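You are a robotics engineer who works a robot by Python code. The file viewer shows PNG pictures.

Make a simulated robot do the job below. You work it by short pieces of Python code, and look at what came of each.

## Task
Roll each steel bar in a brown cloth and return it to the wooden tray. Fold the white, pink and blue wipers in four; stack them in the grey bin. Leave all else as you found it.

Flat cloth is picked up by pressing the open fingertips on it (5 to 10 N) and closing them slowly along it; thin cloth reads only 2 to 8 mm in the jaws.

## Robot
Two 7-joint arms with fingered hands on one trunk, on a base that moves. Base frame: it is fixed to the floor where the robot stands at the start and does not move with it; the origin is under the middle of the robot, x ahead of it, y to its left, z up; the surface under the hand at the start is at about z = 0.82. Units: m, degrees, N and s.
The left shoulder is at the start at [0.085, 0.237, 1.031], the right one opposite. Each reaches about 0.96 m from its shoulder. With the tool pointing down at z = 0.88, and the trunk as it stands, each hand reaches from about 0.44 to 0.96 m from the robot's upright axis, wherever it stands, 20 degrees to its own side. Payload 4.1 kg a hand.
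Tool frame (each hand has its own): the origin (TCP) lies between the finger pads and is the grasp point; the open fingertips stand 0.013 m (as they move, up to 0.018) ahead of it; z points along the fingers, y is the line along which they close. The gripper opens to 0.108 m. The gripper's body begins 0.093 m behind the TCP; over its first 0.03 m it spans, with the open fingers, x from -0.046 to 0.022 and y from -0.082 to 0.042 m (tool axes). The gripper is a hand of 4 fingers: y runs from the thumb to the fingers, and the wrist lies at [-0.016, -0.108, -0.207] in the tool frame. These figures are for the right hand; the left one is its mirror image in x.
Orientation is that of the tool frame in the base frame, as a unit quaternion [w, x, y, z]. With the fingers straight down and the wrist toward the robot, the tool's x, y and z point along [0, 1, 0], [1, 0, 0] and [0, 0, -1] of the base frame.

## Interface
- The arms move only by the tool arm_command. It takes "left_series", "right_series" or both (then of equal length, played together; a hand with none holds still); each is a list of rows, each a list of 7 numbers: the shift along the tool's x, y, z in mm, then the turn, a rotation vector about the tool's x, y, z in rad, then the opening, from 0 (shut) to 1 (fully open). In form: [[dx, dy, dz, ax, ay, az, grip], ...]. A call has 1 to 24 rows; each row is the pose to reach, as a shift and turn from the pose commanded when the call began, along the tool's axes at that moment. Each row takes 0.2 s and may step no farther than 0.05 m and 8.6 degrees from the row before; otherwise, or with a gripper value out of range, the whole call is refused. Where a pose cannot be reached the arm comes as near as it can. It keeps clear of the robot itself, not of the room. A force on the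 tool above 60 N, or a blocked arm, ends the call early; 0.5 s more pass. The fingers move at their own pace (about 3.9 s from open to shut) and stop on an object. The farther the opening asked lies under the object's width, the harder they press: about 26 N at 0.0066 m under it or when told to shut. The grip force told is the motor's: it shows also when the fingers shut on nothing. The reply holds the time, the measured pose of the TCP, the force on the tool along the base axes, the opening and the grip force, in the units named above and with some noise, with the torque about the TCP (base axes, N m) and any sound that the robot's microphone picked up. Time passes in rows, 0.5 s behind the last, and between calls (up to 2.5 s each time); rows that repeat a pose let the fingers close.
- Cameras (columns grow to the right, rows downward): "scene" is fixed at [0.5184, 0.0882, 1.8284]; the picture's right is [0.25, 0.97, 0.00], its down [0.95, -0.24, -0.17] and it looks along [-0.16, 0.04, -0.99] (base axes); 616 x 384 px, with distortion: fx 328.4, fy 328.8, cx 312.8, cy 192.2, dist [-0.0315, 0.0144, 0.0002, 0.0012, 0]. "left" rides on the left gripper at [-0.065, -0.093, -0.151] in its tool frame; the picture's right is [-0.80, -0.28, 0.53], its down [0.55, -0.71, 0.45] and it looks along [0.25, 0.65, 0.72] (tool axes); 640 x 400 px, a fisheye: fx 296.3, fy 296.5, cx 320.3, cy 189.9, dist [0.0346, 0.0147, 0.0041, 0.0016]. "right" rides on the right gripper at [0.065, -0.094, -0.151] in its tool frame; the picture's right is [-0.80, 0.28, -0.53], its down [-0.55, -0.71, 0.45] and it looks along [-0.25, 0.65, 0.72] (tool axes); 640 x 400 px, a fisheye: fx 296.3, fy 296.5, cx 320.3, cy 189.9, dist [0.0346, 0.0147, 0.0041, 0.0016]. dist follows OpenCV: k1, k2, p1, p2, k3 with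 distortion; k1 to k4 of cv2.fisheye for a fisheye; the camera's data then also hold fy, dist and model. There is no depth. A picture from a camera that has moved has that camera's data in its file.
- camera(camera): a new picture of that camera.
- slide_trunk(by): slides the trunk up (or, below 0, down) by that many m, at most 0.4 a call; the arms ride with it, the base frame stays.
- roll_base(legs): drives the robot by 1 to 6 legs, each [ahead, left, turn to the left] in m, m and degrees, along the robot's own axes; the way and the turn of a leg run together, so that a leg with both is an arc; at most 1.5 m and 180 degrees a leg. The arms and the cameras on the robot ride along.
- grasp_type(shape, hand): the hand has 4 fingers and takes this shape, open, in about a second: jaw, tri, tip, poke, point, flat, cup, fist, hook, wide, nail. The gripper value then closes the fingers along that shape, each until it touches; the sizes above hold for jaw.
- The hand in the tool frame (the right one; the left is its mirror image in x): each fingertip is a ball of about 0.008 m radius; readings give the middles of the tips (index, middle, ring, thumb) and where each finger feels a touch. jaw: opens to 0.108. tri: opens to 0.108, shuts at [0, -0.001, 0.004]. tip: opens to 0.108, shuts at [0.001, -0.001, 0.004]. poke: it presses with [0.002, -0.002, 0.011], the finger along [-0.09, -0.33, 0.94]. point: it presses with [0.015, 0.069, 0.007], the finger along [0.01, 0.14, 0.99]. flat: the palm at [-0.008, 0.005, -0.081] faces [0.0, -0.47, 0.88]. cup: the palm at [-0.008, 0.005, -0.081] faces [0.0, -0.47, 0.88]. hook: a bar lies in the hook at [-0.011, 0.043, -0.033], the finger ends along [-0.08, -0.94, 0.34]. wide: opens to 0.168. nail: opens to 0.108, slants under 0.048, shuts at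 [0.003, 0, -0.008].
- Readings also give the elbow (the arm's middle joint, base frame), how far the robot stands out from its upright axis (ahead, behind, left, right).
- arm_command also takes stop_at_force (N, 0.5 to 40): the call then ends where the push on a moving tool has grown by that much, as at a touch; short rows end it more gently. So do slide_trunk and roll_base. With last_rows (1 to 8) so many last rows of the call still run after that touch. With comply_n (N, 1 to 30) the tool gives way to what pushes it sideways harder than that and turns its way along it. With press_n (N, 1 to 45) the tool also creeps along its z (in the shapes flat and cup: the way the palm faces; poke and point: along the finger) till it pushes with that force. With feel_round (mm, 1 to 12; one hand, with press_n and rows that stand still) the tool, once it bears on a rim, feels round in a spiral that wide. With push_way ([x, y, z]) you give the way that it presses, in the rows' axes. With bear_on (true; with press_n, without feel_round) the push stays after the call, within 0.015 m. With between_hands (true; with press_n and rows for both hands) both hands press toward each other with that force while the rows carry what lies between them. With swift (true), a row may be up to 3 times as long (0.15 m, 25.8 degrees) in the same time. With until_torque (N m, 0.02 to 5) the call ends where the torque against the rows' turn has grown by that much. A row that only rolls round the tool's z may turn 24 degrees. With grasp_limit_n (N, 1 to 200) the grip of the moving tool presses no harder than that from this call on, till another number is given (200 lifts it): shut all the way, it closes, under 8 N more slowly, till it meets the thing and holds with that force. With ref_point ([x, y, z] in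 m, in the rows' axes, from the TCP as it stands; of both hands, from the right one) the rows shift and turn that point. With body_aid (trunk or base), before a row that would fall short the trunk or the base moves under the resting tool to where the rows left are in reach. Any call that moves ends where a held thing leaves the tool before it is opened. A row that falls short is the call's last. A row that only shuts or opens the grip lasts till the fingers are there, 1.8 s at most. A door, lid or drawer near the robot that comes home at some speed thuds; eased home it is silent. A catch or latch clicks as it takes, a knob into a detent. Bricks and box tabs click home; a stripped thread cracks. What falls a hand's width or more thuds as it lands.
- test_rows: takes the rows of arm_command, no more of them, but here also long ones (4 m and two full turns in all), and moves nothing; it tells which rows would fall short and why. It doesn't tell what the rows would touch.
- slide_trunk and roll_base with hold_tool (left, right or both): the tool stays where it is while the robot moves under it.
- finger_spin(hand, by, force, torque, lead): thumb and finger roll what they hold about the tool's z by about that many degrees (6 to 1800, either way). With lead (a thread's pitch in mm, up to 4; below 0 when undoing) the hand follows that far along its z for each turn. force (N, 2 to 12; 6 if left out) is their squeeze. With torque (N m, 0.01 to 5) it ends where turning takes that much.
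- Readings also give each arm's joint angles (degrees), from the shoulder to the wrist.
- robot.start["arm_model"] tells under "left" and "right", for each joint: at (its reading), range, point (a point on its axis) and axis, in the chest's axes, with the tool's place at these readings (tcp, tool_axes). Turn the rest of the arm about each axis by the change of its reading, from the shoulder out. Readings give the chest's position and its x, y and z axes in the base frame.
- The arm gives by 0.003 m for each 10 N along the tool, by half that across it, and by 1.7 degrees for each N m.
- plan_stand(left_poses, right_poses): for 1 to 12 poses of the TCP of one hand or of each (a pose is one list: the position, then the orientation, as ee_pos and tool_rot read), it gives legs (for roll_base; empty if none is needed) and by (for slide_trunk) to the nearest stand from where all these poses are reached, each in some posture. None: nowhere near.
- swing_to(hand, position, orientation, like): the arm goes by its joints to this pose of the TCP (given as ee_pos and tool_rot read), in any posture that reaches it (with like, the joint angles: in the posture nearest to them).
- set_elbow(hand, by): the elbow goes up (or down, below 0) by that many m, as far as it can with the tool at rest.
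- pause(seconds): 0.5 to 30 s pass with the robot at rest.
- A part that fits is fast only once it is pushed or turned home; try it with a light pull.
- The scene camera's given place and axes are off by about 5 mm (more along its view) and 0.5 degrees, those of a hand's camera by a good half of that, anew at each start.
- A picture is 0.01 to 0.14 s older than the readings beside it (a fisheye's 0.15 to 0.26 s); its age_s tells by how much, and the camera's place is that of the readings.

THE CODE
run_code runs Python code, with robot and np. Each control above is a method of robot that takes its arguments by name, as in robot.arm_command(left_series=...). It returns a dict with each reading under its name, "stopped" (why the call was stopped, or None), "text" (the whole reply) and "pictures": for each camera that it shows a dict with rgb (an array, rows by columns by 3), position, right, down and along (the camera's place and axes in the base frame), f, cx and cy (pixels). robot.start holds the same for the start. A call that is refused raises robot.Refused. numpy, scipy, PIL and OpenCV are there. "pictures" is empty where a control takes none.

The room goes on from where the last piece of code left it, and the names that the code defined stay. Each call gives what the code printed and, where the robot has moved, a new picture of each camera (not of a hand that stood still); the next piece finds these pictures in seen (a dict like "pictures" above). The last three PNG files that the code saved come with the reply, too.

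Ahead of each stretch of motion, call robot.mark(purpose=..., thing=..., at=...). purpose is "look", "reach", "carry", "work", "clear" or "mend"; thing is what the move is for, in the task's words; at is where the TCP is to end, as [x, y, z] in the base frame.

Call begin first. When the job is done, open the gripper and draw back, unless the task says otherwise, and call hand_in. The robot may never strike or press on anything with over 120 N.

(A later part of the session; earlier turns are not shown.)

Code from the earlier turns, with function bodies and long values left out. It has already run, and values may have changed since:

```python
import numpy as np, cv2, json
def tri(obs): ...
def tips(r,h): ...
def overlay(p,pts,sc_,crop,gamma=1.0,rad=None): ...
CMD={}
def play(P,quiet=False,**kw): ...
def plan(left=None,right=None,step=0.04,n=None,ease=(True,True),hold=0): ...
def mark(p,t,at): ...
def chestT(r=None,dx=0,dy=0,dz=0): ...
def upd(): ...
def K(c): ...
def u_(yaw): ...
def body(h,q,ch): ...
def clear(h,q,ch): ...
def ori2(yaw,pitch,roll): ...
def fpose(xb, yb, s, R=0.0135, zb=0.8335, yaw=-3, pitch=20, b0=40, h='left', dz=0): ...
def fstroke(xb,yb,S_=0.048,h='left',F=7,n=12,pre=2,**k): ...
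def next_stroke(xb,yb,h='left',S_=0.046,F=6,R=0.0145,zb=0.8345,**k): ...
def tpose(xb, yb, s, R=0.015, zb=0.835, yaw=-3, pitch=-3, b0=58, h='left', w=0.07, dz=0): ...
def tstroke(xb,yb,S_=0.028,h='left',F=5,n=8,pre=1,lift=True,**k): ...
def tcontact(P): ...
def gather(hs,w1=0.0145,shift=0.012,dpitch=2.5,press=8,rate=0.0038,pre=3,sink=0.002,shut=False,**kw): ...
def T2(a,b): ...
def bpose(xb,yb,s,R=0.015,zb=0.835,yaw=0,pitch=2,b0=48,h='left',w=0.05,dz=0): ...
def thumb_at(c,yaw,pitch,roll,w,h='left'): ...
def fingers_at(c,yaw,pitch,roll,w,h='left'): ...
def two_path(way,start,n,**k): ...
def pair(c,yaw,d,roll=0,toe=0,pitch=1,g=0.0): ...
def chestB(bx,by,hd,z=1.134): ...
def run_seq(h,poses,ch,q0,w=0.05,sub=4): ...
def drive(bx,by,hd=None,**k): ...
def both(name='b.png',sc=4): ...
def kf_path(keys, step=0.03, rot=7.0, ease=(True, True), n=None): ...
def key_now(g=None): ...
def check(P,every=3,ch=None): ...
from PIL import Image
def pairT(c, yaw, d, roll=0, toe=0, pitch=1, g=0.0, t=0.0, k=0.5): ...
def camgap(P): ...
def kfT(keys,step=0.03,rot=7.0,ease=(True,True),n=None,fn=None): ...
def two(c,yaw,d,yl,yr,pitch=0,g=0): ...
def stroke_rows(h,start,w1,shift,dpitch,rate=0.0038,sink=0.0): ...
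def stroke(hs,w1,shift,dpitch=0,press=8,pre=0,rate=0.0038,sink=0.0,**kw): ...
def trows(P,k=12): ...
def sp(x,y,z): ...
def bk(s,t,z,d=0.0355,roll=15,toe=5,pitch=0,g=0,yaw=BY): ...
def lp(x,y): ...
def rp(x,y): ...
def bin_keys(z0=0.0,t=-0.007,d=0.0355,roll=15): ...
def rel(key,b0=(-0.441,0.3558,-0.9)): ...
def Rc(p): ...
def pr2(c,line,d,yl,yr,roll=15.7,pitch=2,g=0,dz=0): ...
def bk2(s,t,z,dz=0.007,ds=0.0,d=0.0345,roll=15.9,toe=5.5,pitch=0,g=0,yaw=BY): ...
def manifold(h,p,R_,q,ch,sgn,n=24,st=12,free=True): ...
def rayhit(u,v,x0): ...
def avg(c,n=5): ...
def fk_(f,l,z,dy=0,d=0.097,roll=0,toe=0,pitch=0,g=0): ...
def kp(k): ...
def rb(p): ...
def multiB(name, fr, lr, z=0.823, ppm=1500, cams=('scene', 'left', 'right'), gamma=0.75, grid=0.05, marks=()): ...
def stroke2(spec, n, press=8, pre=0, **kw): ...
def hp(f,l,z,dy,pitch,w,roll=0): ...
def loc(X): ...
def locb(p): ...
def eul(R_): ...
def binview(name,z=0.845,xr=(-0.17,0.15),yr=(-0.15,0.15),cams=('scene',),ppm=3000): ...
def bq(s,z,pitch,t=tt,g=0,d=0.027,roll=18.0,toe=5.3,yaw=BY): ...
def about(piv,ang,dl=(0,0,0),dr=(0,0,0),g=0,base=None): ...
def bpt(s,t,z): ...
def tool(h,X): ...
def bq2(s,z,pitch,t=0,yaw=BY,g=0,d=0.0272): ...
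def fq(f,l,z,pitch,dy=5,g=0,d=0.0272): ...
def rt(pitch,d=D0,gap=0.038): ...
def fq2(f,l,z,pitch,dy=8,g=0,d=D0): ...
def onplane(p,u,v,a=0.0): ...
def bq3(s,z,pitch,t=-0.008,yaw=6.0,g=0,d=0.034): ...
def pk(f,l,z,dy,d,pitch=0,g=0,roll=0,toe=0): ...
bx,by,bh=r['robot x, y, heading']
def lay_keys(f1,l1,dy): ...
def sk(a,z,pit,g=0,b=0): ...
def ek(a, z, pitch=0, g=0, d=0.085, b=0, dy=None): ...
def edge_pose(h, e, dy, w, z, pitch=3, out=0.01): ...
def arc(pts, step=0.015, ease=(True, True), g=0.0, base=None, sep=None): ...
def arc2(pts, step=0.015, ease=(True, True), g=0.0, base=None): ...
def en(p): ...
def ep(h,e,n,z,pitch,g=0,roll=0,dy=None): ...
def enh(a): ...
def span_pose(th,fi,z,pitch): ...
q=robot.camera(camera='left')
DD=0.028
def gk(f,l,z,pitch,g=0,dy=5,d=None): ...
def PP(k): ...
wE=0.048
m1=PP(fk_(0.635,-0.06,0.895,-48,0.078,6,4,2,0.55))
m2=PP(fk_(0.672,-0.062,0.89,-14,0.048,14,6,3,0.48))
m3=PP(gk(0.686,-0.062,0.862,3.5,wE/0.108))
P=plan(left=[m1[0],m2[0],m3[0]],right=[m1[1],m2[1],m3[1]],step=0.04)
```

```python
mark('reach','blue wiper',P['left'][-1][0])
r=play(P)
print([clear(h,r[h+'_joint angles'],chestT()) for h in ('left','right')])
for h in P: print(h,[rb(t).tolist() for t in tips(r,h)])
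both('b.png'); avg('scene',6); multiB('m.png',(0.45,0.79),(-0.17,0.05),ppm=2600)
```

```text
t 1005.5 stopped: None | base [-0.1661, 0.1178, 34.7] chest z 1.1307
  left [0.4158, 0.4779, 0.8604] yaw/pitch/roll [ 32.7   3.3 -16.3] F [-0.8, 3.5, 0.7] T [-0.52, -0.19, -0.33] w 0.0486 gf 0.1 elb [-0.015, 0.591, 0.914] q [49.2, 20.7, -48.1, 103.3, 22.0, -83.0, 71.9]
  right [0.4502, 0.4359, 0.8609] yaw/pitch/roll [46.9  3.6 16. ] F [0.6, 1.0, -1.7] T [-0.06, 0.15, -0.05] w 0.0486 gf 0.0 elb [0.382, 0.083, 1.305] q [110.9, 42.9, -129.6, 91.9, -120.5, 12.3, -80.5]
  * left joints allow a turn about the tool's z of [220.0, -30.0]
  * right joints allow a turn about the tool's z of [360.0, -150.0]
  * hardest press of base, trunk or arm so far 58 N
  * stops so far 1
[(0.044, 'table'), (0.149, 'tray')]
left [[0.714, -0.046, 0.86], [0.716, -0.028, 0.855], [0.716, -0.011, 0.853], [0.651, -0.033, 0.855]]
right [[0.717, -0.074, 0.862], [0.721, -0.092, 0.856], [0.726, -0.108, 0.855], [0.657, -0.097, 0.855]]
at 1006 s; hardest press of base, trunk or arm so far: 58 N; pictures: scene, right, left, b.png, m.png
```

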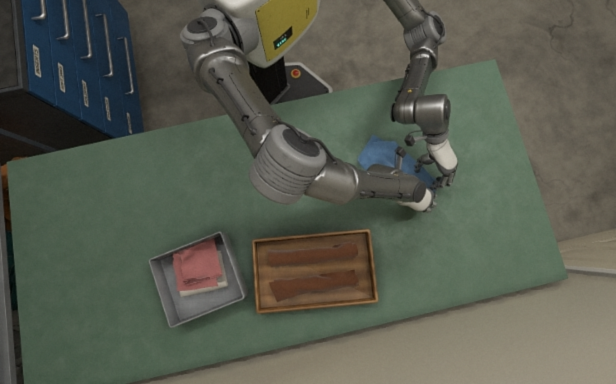

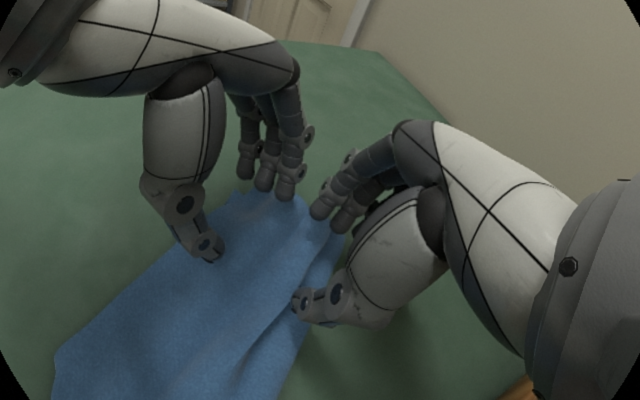

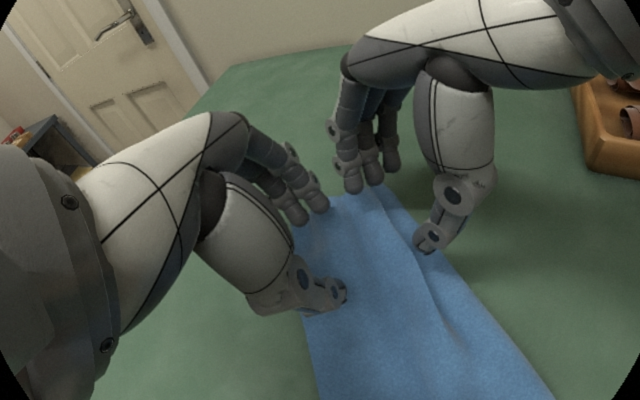

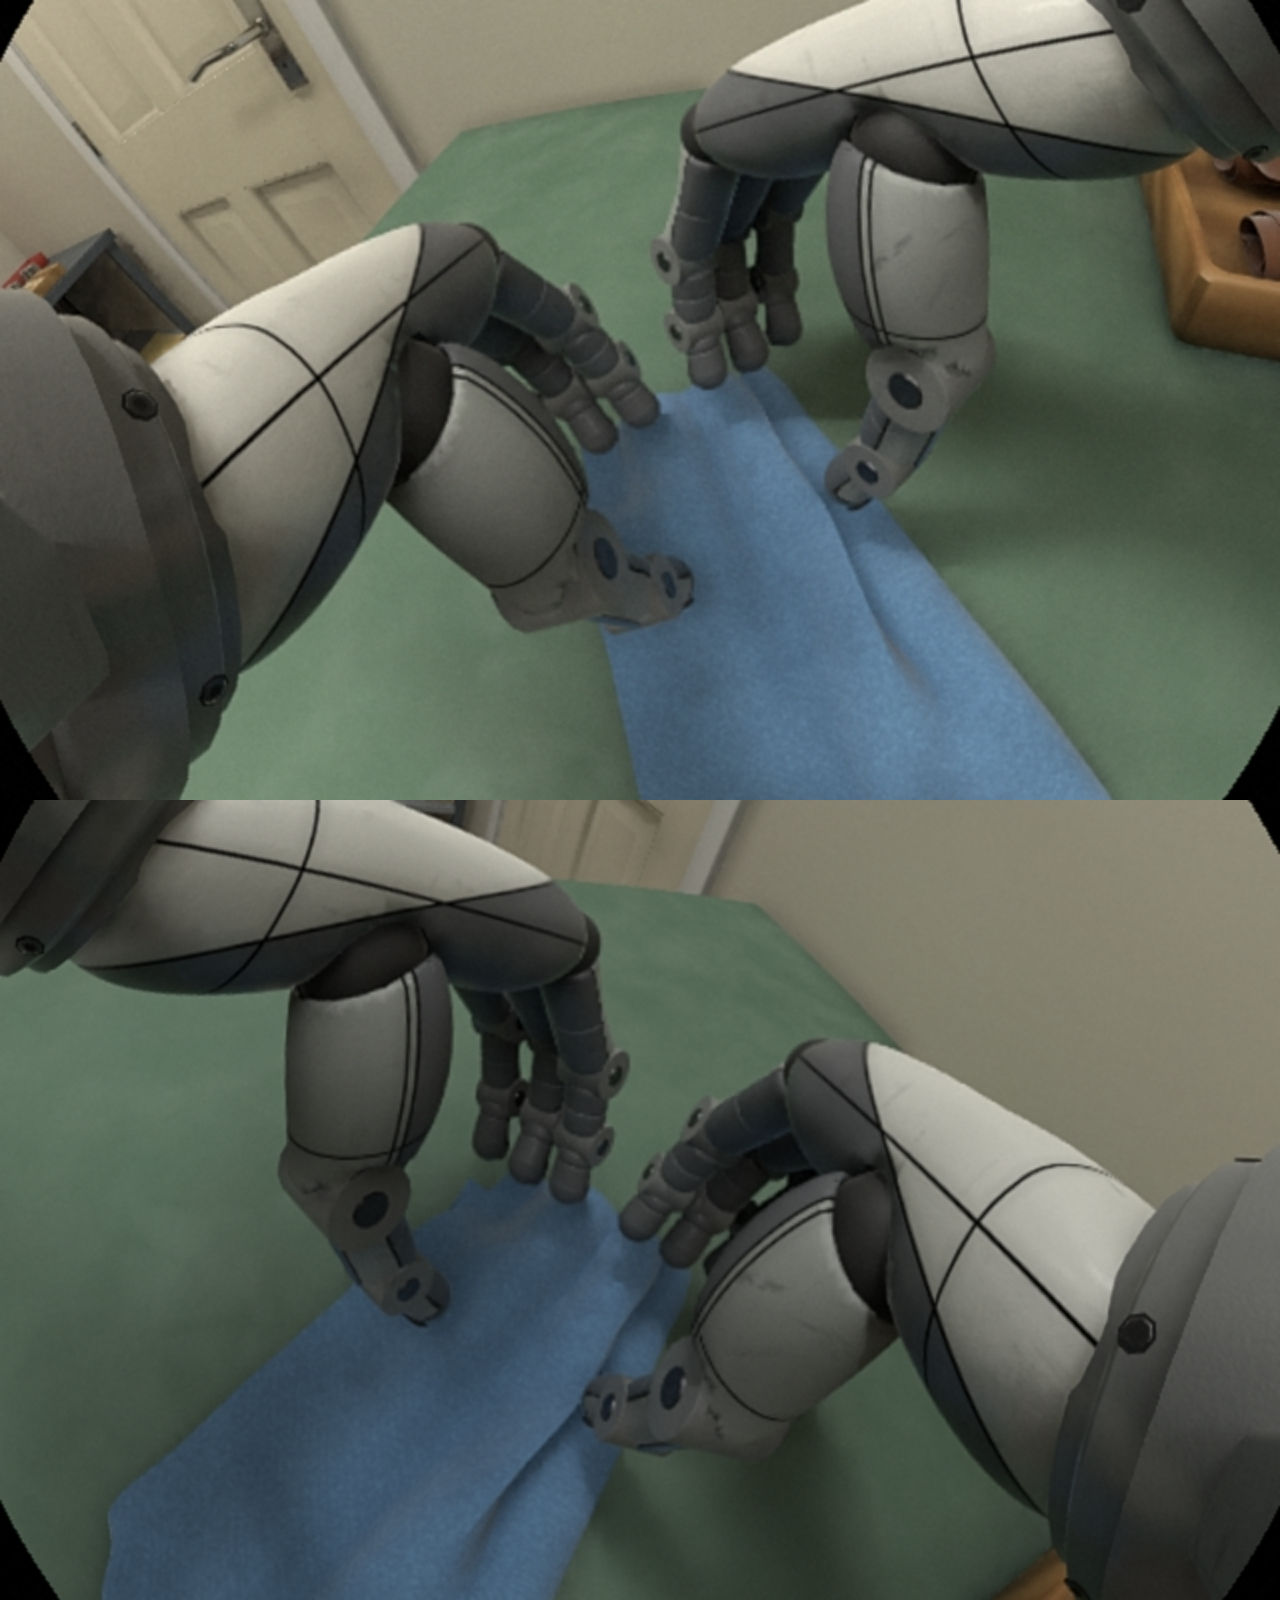

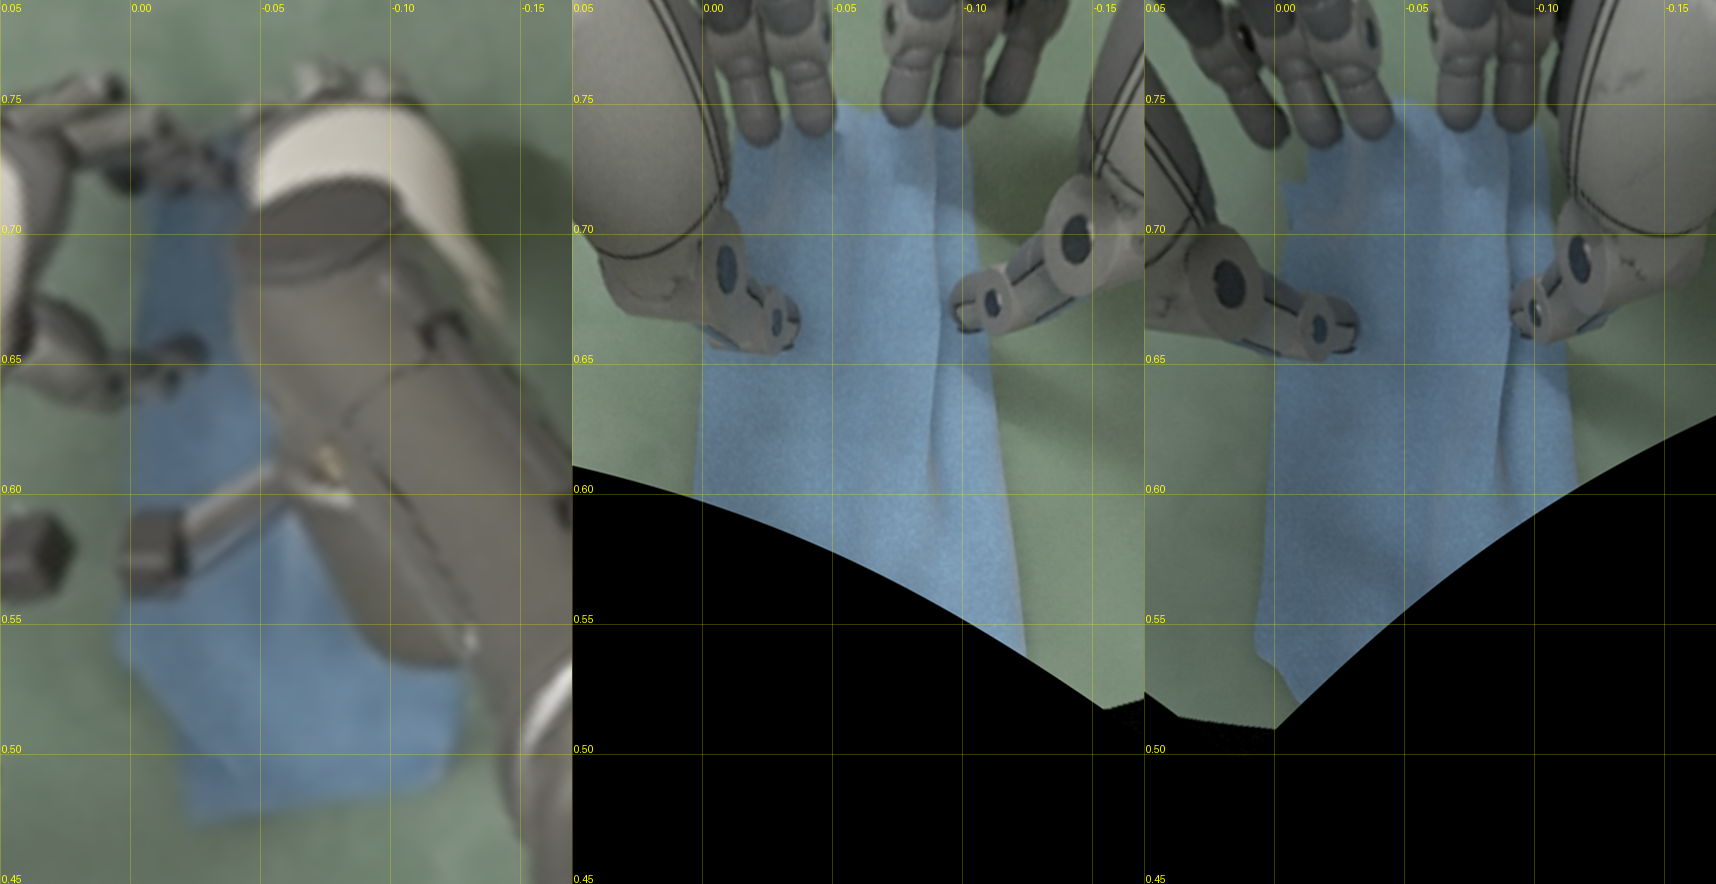

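```python
m=PP(gk(0.685,-0.0595,0.8395,3.5,wE/0.108))
P=plan(left=[m[0]],right=[m[1]],step=0.011)
mark('reach','blue wiper',P['left'][-1][0])
r=play(P,quiet=True); print([clear(h,r[h+'_joint angles'],chestT()) for h in ('left','right')])
mark('work','blue wiper',P['left'][-1][0]-u_(bh)*0.015)
r=stroke2({h:(wE,0.018,-0.014,0.5,0.001) for h in ('left','right')},9,press=8,pre=4,grasp_limit_n=14)
print([clear(h,r[h+'_joint angles'],chestT()) for h in ('left','right')])
both('b.png')
```

```text
[(0.041, 'table'), (0.128, 'tray')]
t 1009.7 stopped: None | base [-0.1661, 0.1178, 34.7] chest z 1.1308
  left [0.4022, 0.4713, 0.8363] yaw/pitch/roll [ 32.5   3.9 -16. ] F [1.4, 4.1, 8.7] T [-0.23, -0.04, -0.44] w 0.0178 gf 6.3 elb [-0.031, 0.586, 0.896] q [45.8, 20.7, -49.7, 104.6, 18.4, -81.7, 72.4]
  right [0.4382, 0.43, 0.8363] yaw/pitch/roll [47.3  4.4 15.6] F [3.8, 3.2, 9.6] T [-0.26, -0.38, 0.15] w 0.019 gf 9.1 elb [0.401, 0.063, 1.268] q [103.8, 45.8, -120.8, 94.9, -129.4, 19.8, -78.8]
  * right_touch [None, None, [-0.0312, 0.0176, 0.0094], None]
  * left joints allow a turn about the tool's z of [230.0, -30.0]
  * right joints allow a turn about the tool's z of [40.0, -150.0]
  * hardest press of base, trunk or arm so far 58 N
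  * stops so far 1
left [[0.68, -0.042, 0.836], [0.684, -0.025, 0.832], [0.684, -0.008, 0.83], [0.664, -0.034, 0.836]]
right [[0.685, -0.077, 0.837], [0.692, -0.093, 0.832], [0.699, -0.108, 0.83], [0.67, -0.087, 0.838]]
[(0.041, 'table'), (0.129, 'tray')]
at 1010 s; hardest press of base, trunk or arm so far: 58 N; pictures: scene, right, left, b.png
```

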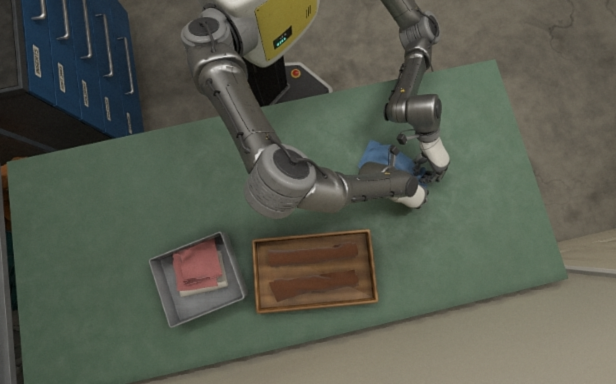

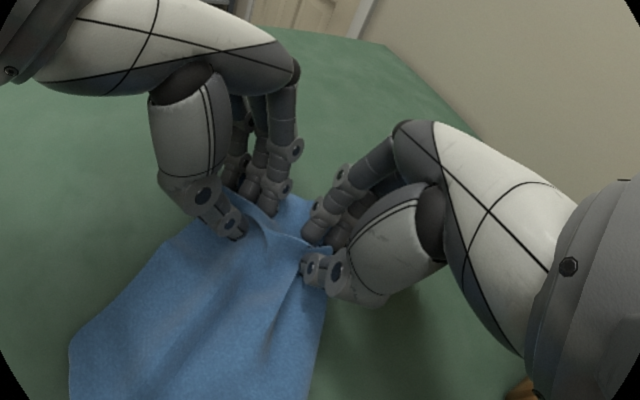

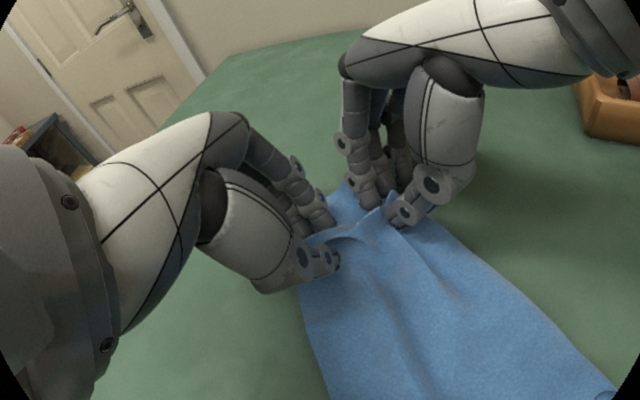

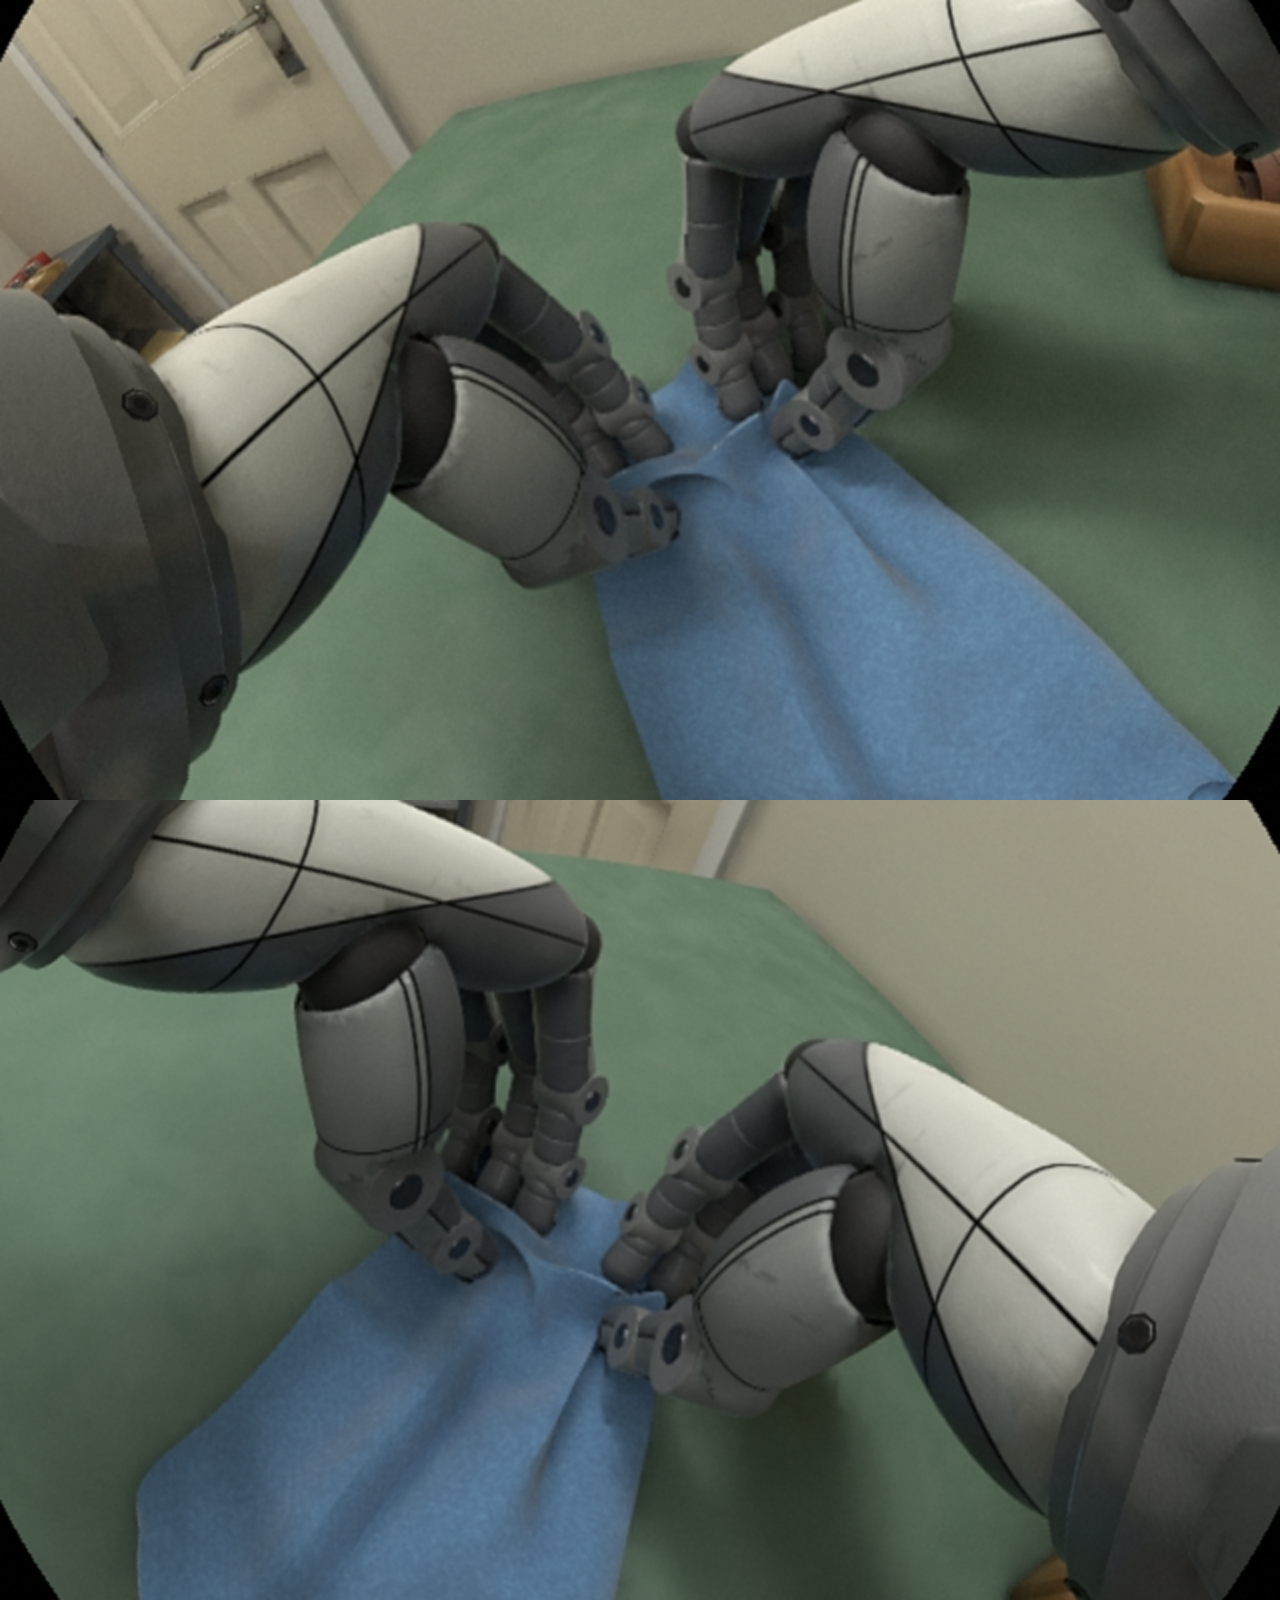

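```python
r=gather(['left','right'],w1=0.0145,shift=-0.003,dpitch=0.5,press=8,pre=0,sink=0.001,shut=True,grasp_limit_n=14)
k0=key_now(0); print(k0)
f0,l0=rb(k0[:3])[:2]
keys=[k0,gk(f0-0.002,l0,0.855,5),gk(f0-0.012,l0-0.001,0.885,7),gk(f0-0.03,l0-0.002,0.92,9)]
P=kf_path(keys,step=0.015,rot=5); print(len(P['left']),camgap(P))
mark('carry','blue wiper',P['left'][-1][0])
r=play(P)
both('b.png'); avg('scene',4)
Image.fromarray(overlay(K('scene'),[],5,(330,100,530,260),0.8)).save('z.png')
```

```text
t 1012.2 stopped: None | base [-0.1661, 0.1178, 34.7] chest z 1.1307
  left [0.3993, 0.4698, 0.837] yaw/pitch/roll [ 32.3   4.4 -16.4] F [-0.4, 4.5, 7.4] T [-0.56, -0.17, -0.48] w 0.0 gf 14.4 elb [-0.034, 0.586, 0.893] q [45.3, 20.9, -49.7, 105.5, 17.9, -81.6, 72.6]
  right [0.4359, 0.4275, 0.8372] yaw/pitch/roll [47.3  5.1 15.7] F [3.2, 3.2, 10.1] T [-0.06, -0.11, 0.38] w 0.0 gf 13.9 elb [0.404, 0.055, 1.264] q [102.7, 47.0, -119.0, 96.2, -131.4, 21.4, -78.1]
  * left_mean force [0.09, 5.18, 8.43]
  * right_mean force [3.27, 2.86, 10.91]
  * right_touch [None, None, [-0.0315, 0.0, 0.009], None]
  * left joints allow a turn about the tool's z of [230.0, -30.0]
  * right joints allow a turn about the tool's z of [40.0, -150.0]
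  * hardest press of base, trunk or arm so far 58 N
  * stops so far 1
left [[-0.0082, 0.0053, 0.0049], [0.0101, 0.0078, 0.0046], [0.0281, 0.0058, -0.0004], [-0.001, -0.009, 0.0048]] tips z [0.835  0.8303 0.8299 0.832 ]
right [[0.0088, 0.0047, 0.0046], [-0.0093, 0.0081, 0.0043], [-0.0265, 0.0015, 0.0012], [0.0009, -0.0089, 0.0034]] tips z [0.8356 0.8313 0.829  0.8334]
[np.float64(0.41759999999999997), np.float64(0.44865), np.float64(0.835), np.float64(40.867939745047416), np.float64(0.027968062142379485), np.float64(16.0382695362439), np.float64(7.466537933052695), np.float64(4.782561548679141), 0]
8 0.03786780417677948
t 1014.7 stopped: None | base [-0.1661, 0.1178, 34.7] chest z 1.1304
  left [0.3765, 0.4513, 0.9187] yaw/pitch/roll [ 32.4   8.6 -16.5] F [-0.3, 2.5, 1.0] T [-0.48, 0.0, -0.33] w 0.0 gf 14.1 elb [-0.018, 0.592, 0.913] q [48.8, 21.0, -47.5, 116.5, 17.1, -93.4, 75.7]
  right [0.4112, 0.4072, 0.9164] yaw/pitch/roll [46.7  8.3 16.9] F [0.0, 1.2, -1.0] T [-0.08, 0.13, 0.09] w 0.0 gf 6.4 elb [0.394, 0.004, 1.31] q [109.3, 55.5, -115.3, 108.5, -131.1, 28.5, -76.1]
  * left joints allow a turn about the tool's z of [250.0, -30.0]
  * right joints allow a turn about the tool's z of [360.0, -150.0]
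  * hardest press of base, trunk or arm so far 58 N
  * stops so far 1
at 1015 s; hardest press of base, trunk or arm so far: 58 N; pictures: scene, right, left, b.png, z.png
```

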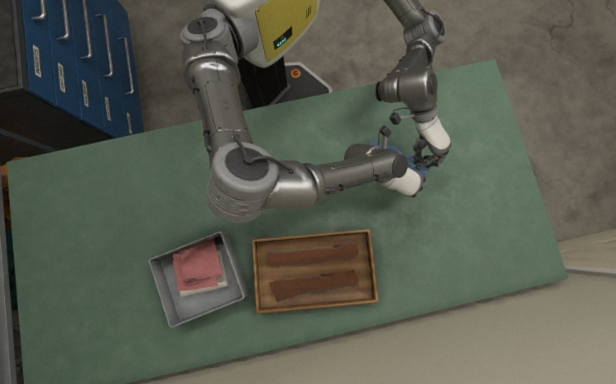

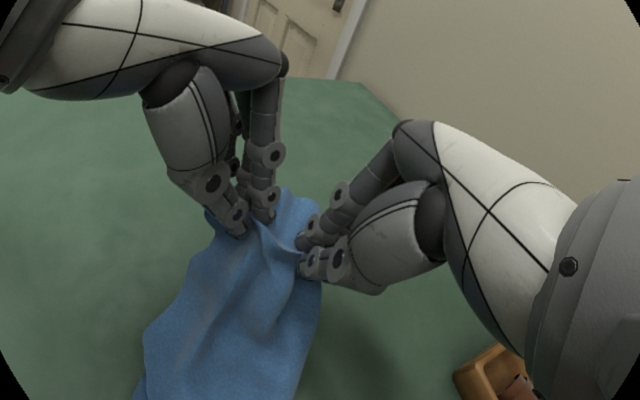

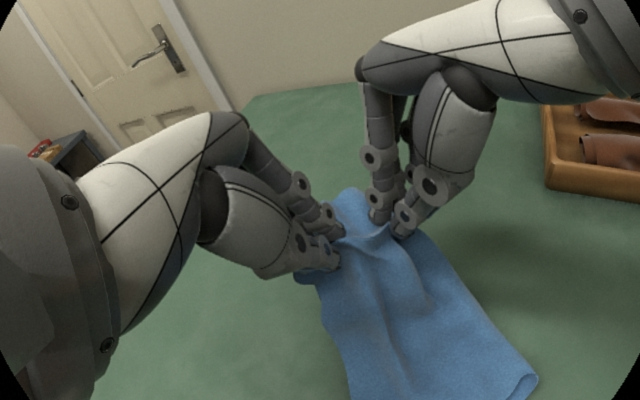

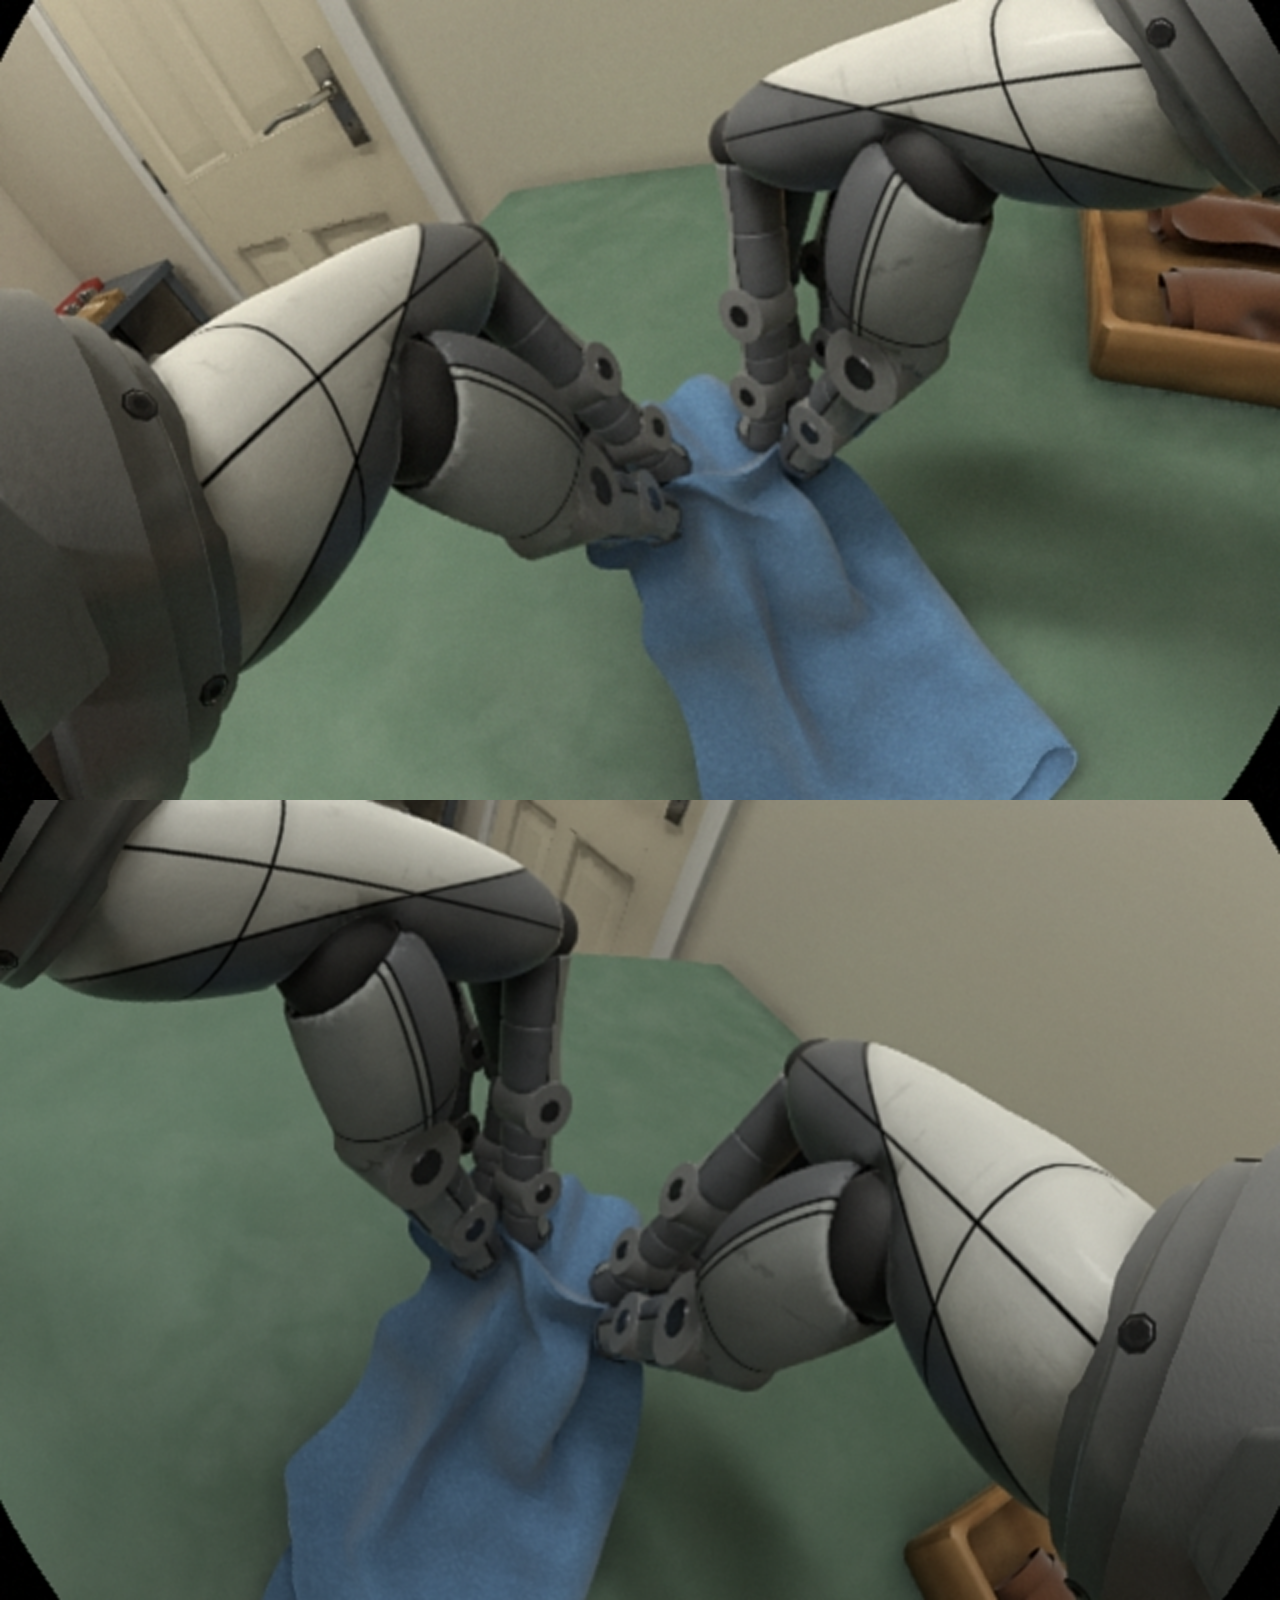

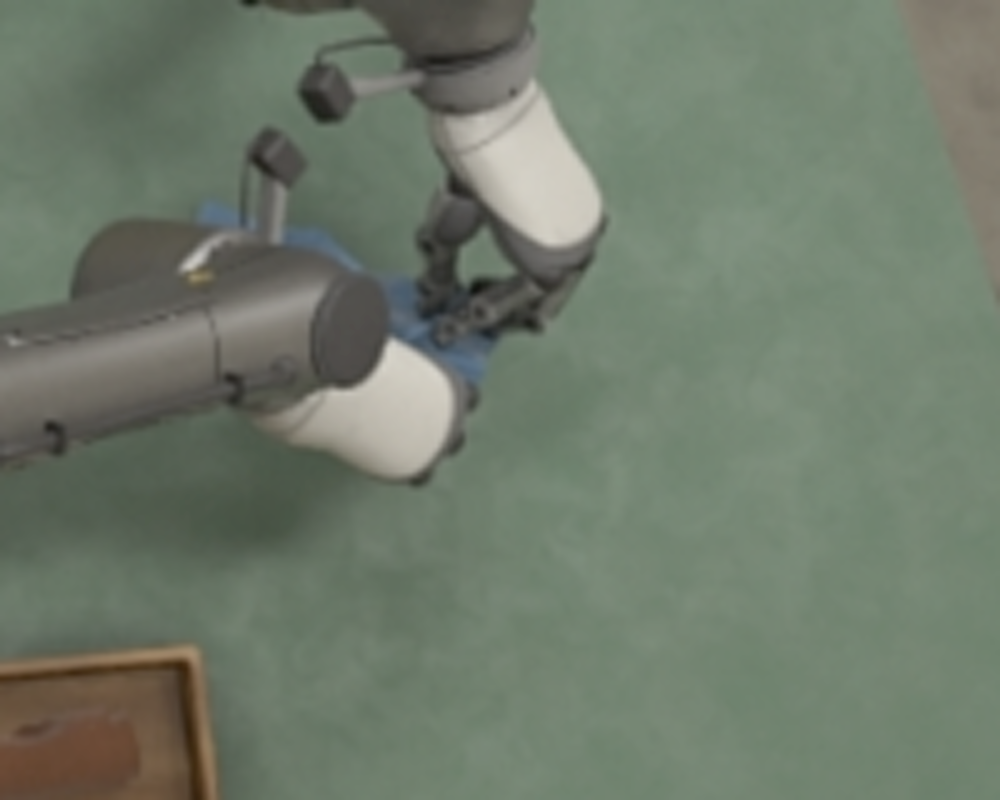

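```python
DD=0.032
keys=[key_now(0),gk(f0-0.045,l0-0.003,0.97,11,d=0.030),gk(f0-0.04,l0-0.003,1.04,14),gk(f0-0.015,l0-0.001,1.105,16)]
P=kf_path(keys,step=0.025,rot=5); print(len(P['left']),camgap(P)); check(P); trows(P)
mark('carry','blue wiper',P['left'][-1][0])
r=play(P)
both('b.png'); avg('scene',4)
Image.fromarray(overlay(K('scene'),[],5,(330,100,530,260),0.8)).save('z.png')
```

```text
10 0.03765423015563272
left err 0.0000 margin [(15, 5), (12, 5), (13, 5), (17, 5)] clear 0.054 [ 75.  35. -51. 120.  37. -97.  91.]
right err 0.0000 margin [(20, 7), (24, 7), (26, 7), (28, 7)] clear 0.232 [ 112.   67.  -95.  106. -105.   41. -106.]
every row is in reach
left fingertips at the last pose, as now bent (base frame): [[0.396, 0.457, 1.103], [0.388, 0.476, 1.098], [0.374, 0.489, 1.098], [0.38, 0.457, 1.097]]
right fingertips at the last pose, as now bent (base frame): [[0.424, 0.426, 1.1], [0.438, 0.414, 1.096], [0.446, 0.398, 1.094], [0.42, 0.412, 1.094]]
t 1018.2 stopped: None | base [-0.1661, 0.1178, 34.7] chest z 1.1308
  left [0.3854, 0.4638, 1.1036] yaw/pitch/roll [ 33.   15.6 -16.3] F [0.1, 0.4, -0.3] T [-0.22, -0.16, -0.18] w 0.0 gf 13.7 elb [0.052, 0.6, 1.019] q [66.3, 20.3, -36.8, 117.4, 25.1, -107.3, 74.9]
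  right [0.4276, 0.4153, 1.101] yaw/pitch/roll [46.4 15.1 16.6] F [-1.4, 2.8, -0.4] T [-0.08, 0.14, 0.02] w 0.0 gf 7.9 elb [0.33, -0.04, 1.415] q [132.2, 60.9, -124.9, 104.5, -99.4, 23.3, -99.6]
  * left joints allow a turn about the tool's z of [250.0, -50.0]
  * right joints allow a turn about the tool's z of [360.0, -10.0]
  * hardest press of base, trunk or arm so far 58 N
  * stops so far 1
at 1020 s; hardest press of base, trunk or arm so far: 58 N; pictures: scene, right, left, b.png, z.png
```

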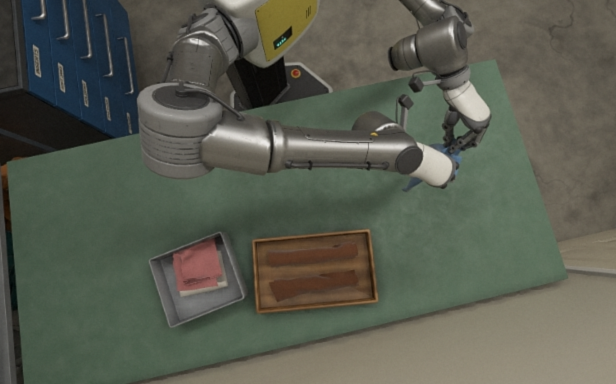

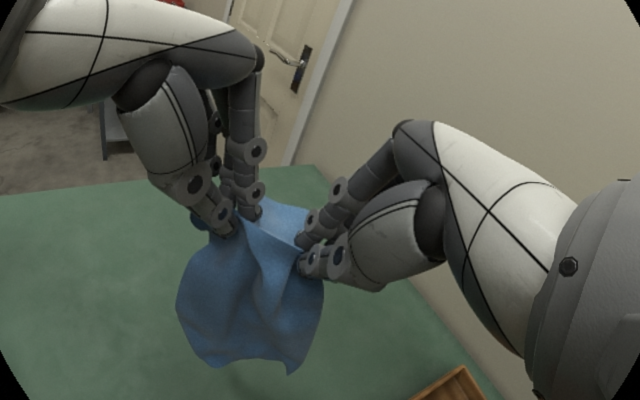

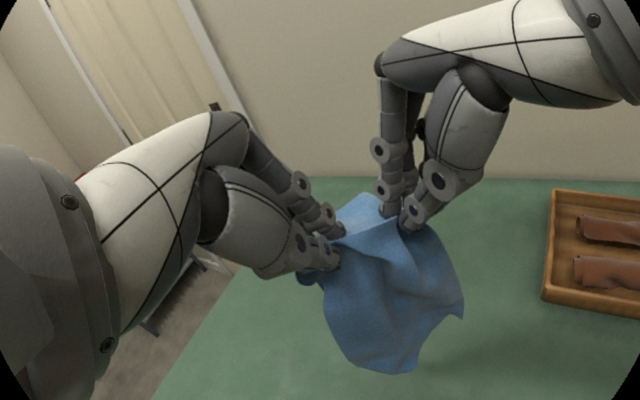

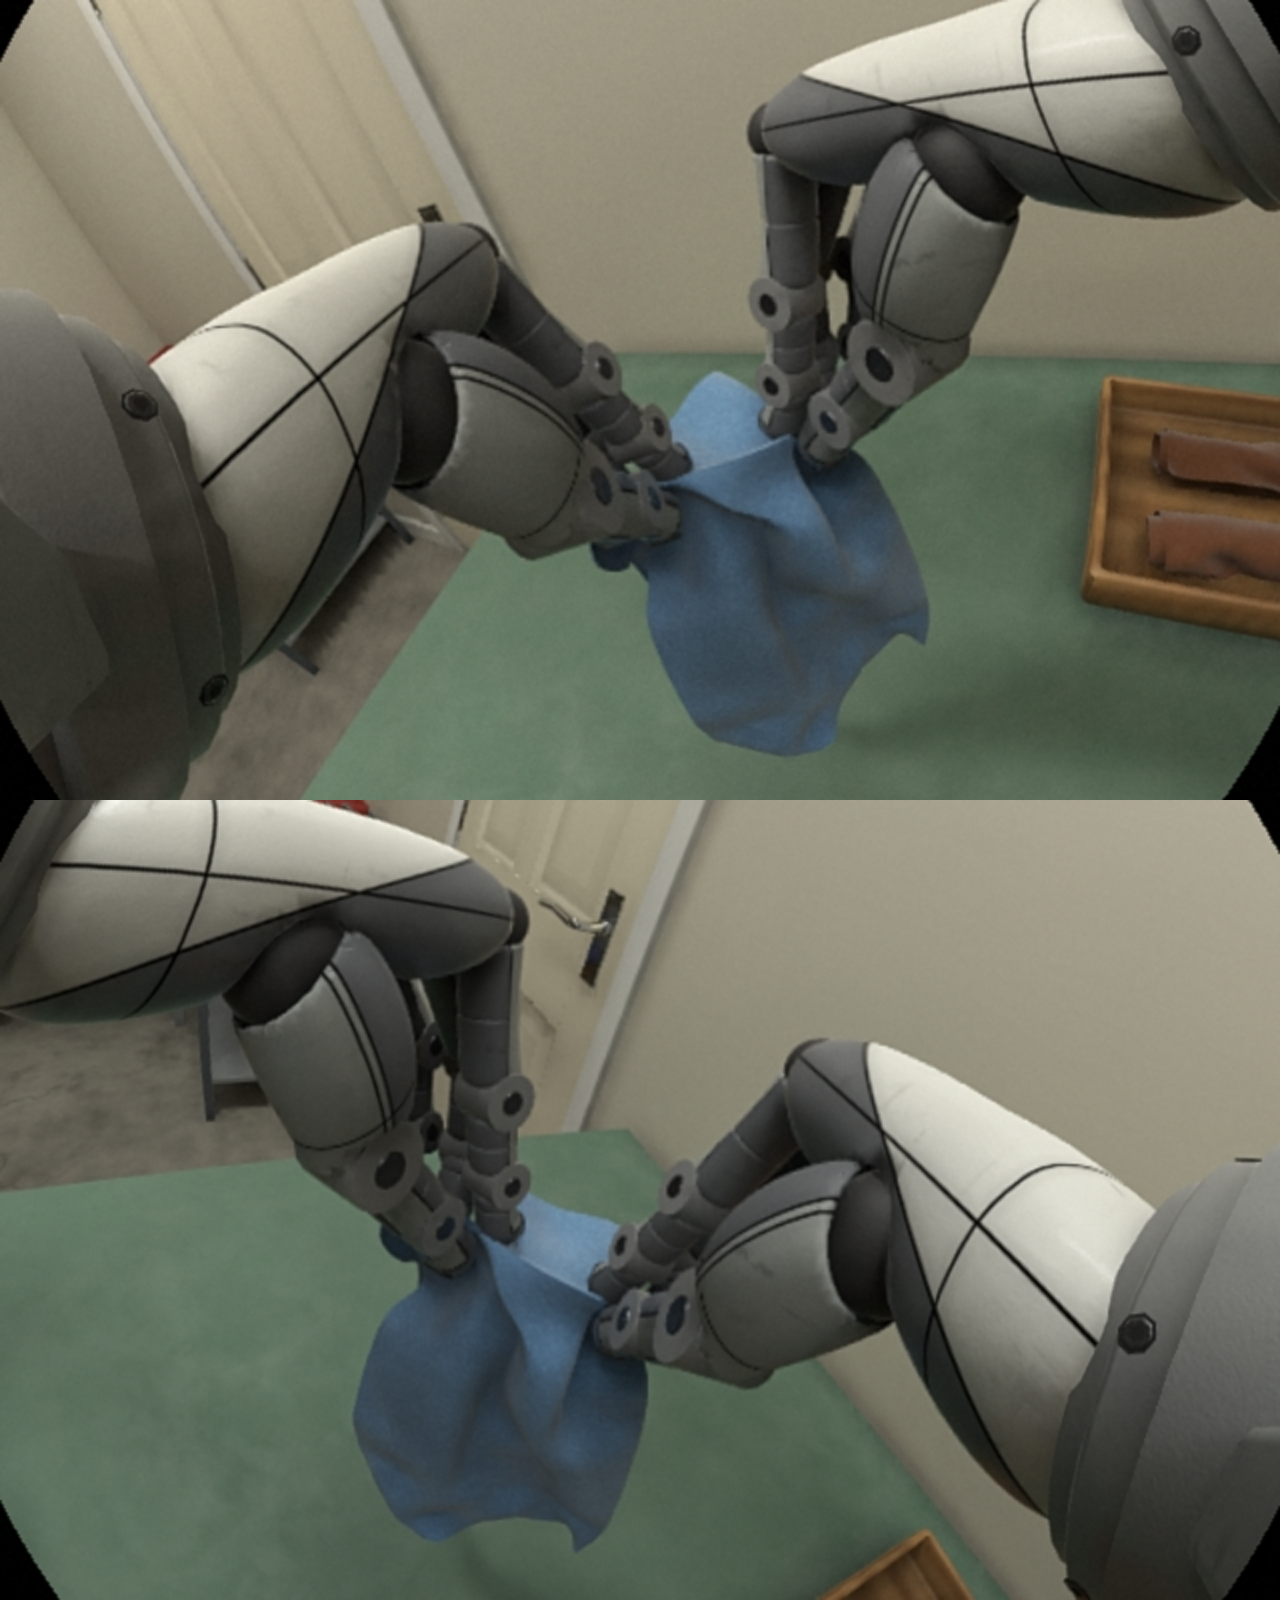

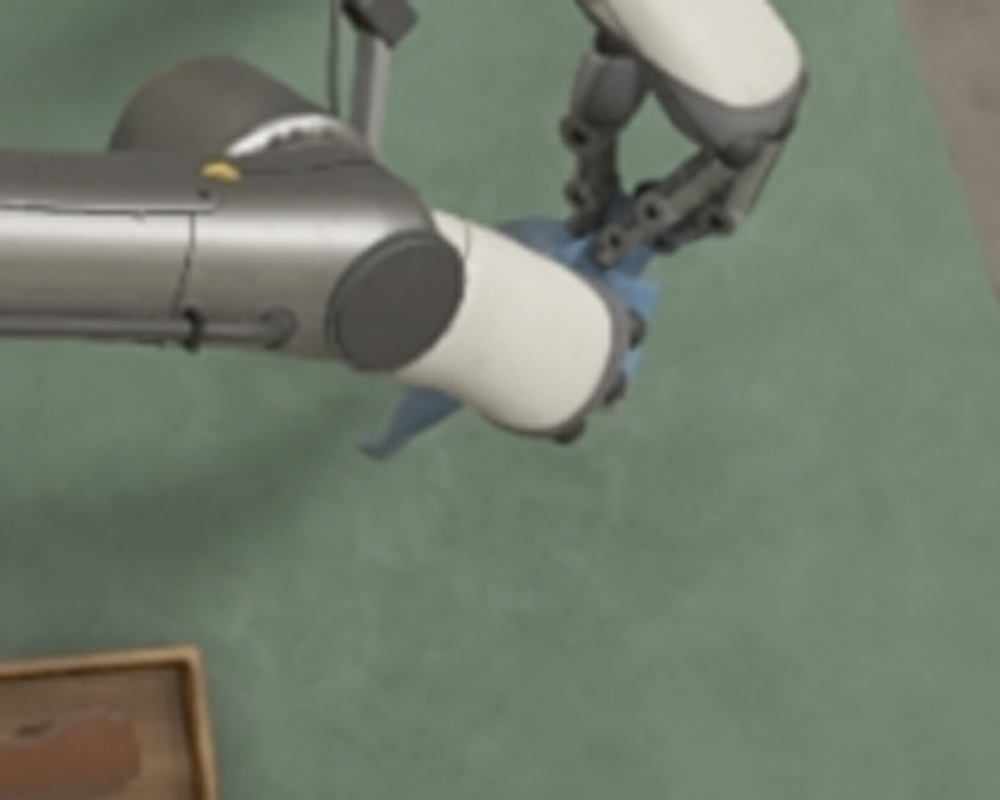

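```python
avg('left',8); avg('right',8); avg('scene',8); L_,R__,S_=K('left'),K('right'),K('scene')
Image.fromarray(np.hstack([enh(overlay(L_,[],5,(290,180,480,390),0.9)),enh(overlay(R__,[],5,(165,180,345,390),0.9))])).save('z.png')
for a,b in [((463,322),(288,376)),((413,374),(220,370)),((352,365),(178,310)),((392,377),(205,362)),((325,310),(192,255)),((303,280),(197,227))]:
    X,e=tri([(L_,*a),(R__,*b)]); print(a,b,rb(X),e)
X,e=tri([(L_,463,322),(S_,330+378/5,100+457/5)]); print(rb(X),e)
print([rb(r[h+'_ee_pos']) for h in ('left','right')])
```

```text
(463, 322) (288, 376) [ 0.654 -0.135  0.891] [0.0015, 0.0015]
(413, 374) (220, 370) [ 0.64  -0.058  0.819] [0.0023, 0.0023]
(352, 365) (178, 310) [ 0.624 -0.007  0.969] [0.003, 0.003]
(392, 377) (205, 362) [ 0.654 -0.029  0.78 ] [0.0021, 0.0021]
(325, 310) (192, 255) [ 0.642 -0.011  1.045] [0.0008, 0.0008]
(303, 280) (197, 227) [ 0.654 -0.006  1.068] [0.0026, 0.0026]
[ 0.653 -0.129  0.907] [0.007, 0.007]
[array([ 0.65 , -0.03 ,  1.104]), array([ 0.657, -0.094,  1.101])]
at 1020 s; hardest press of base, trunk or arm so far: 58 N; pictures: z.png
```

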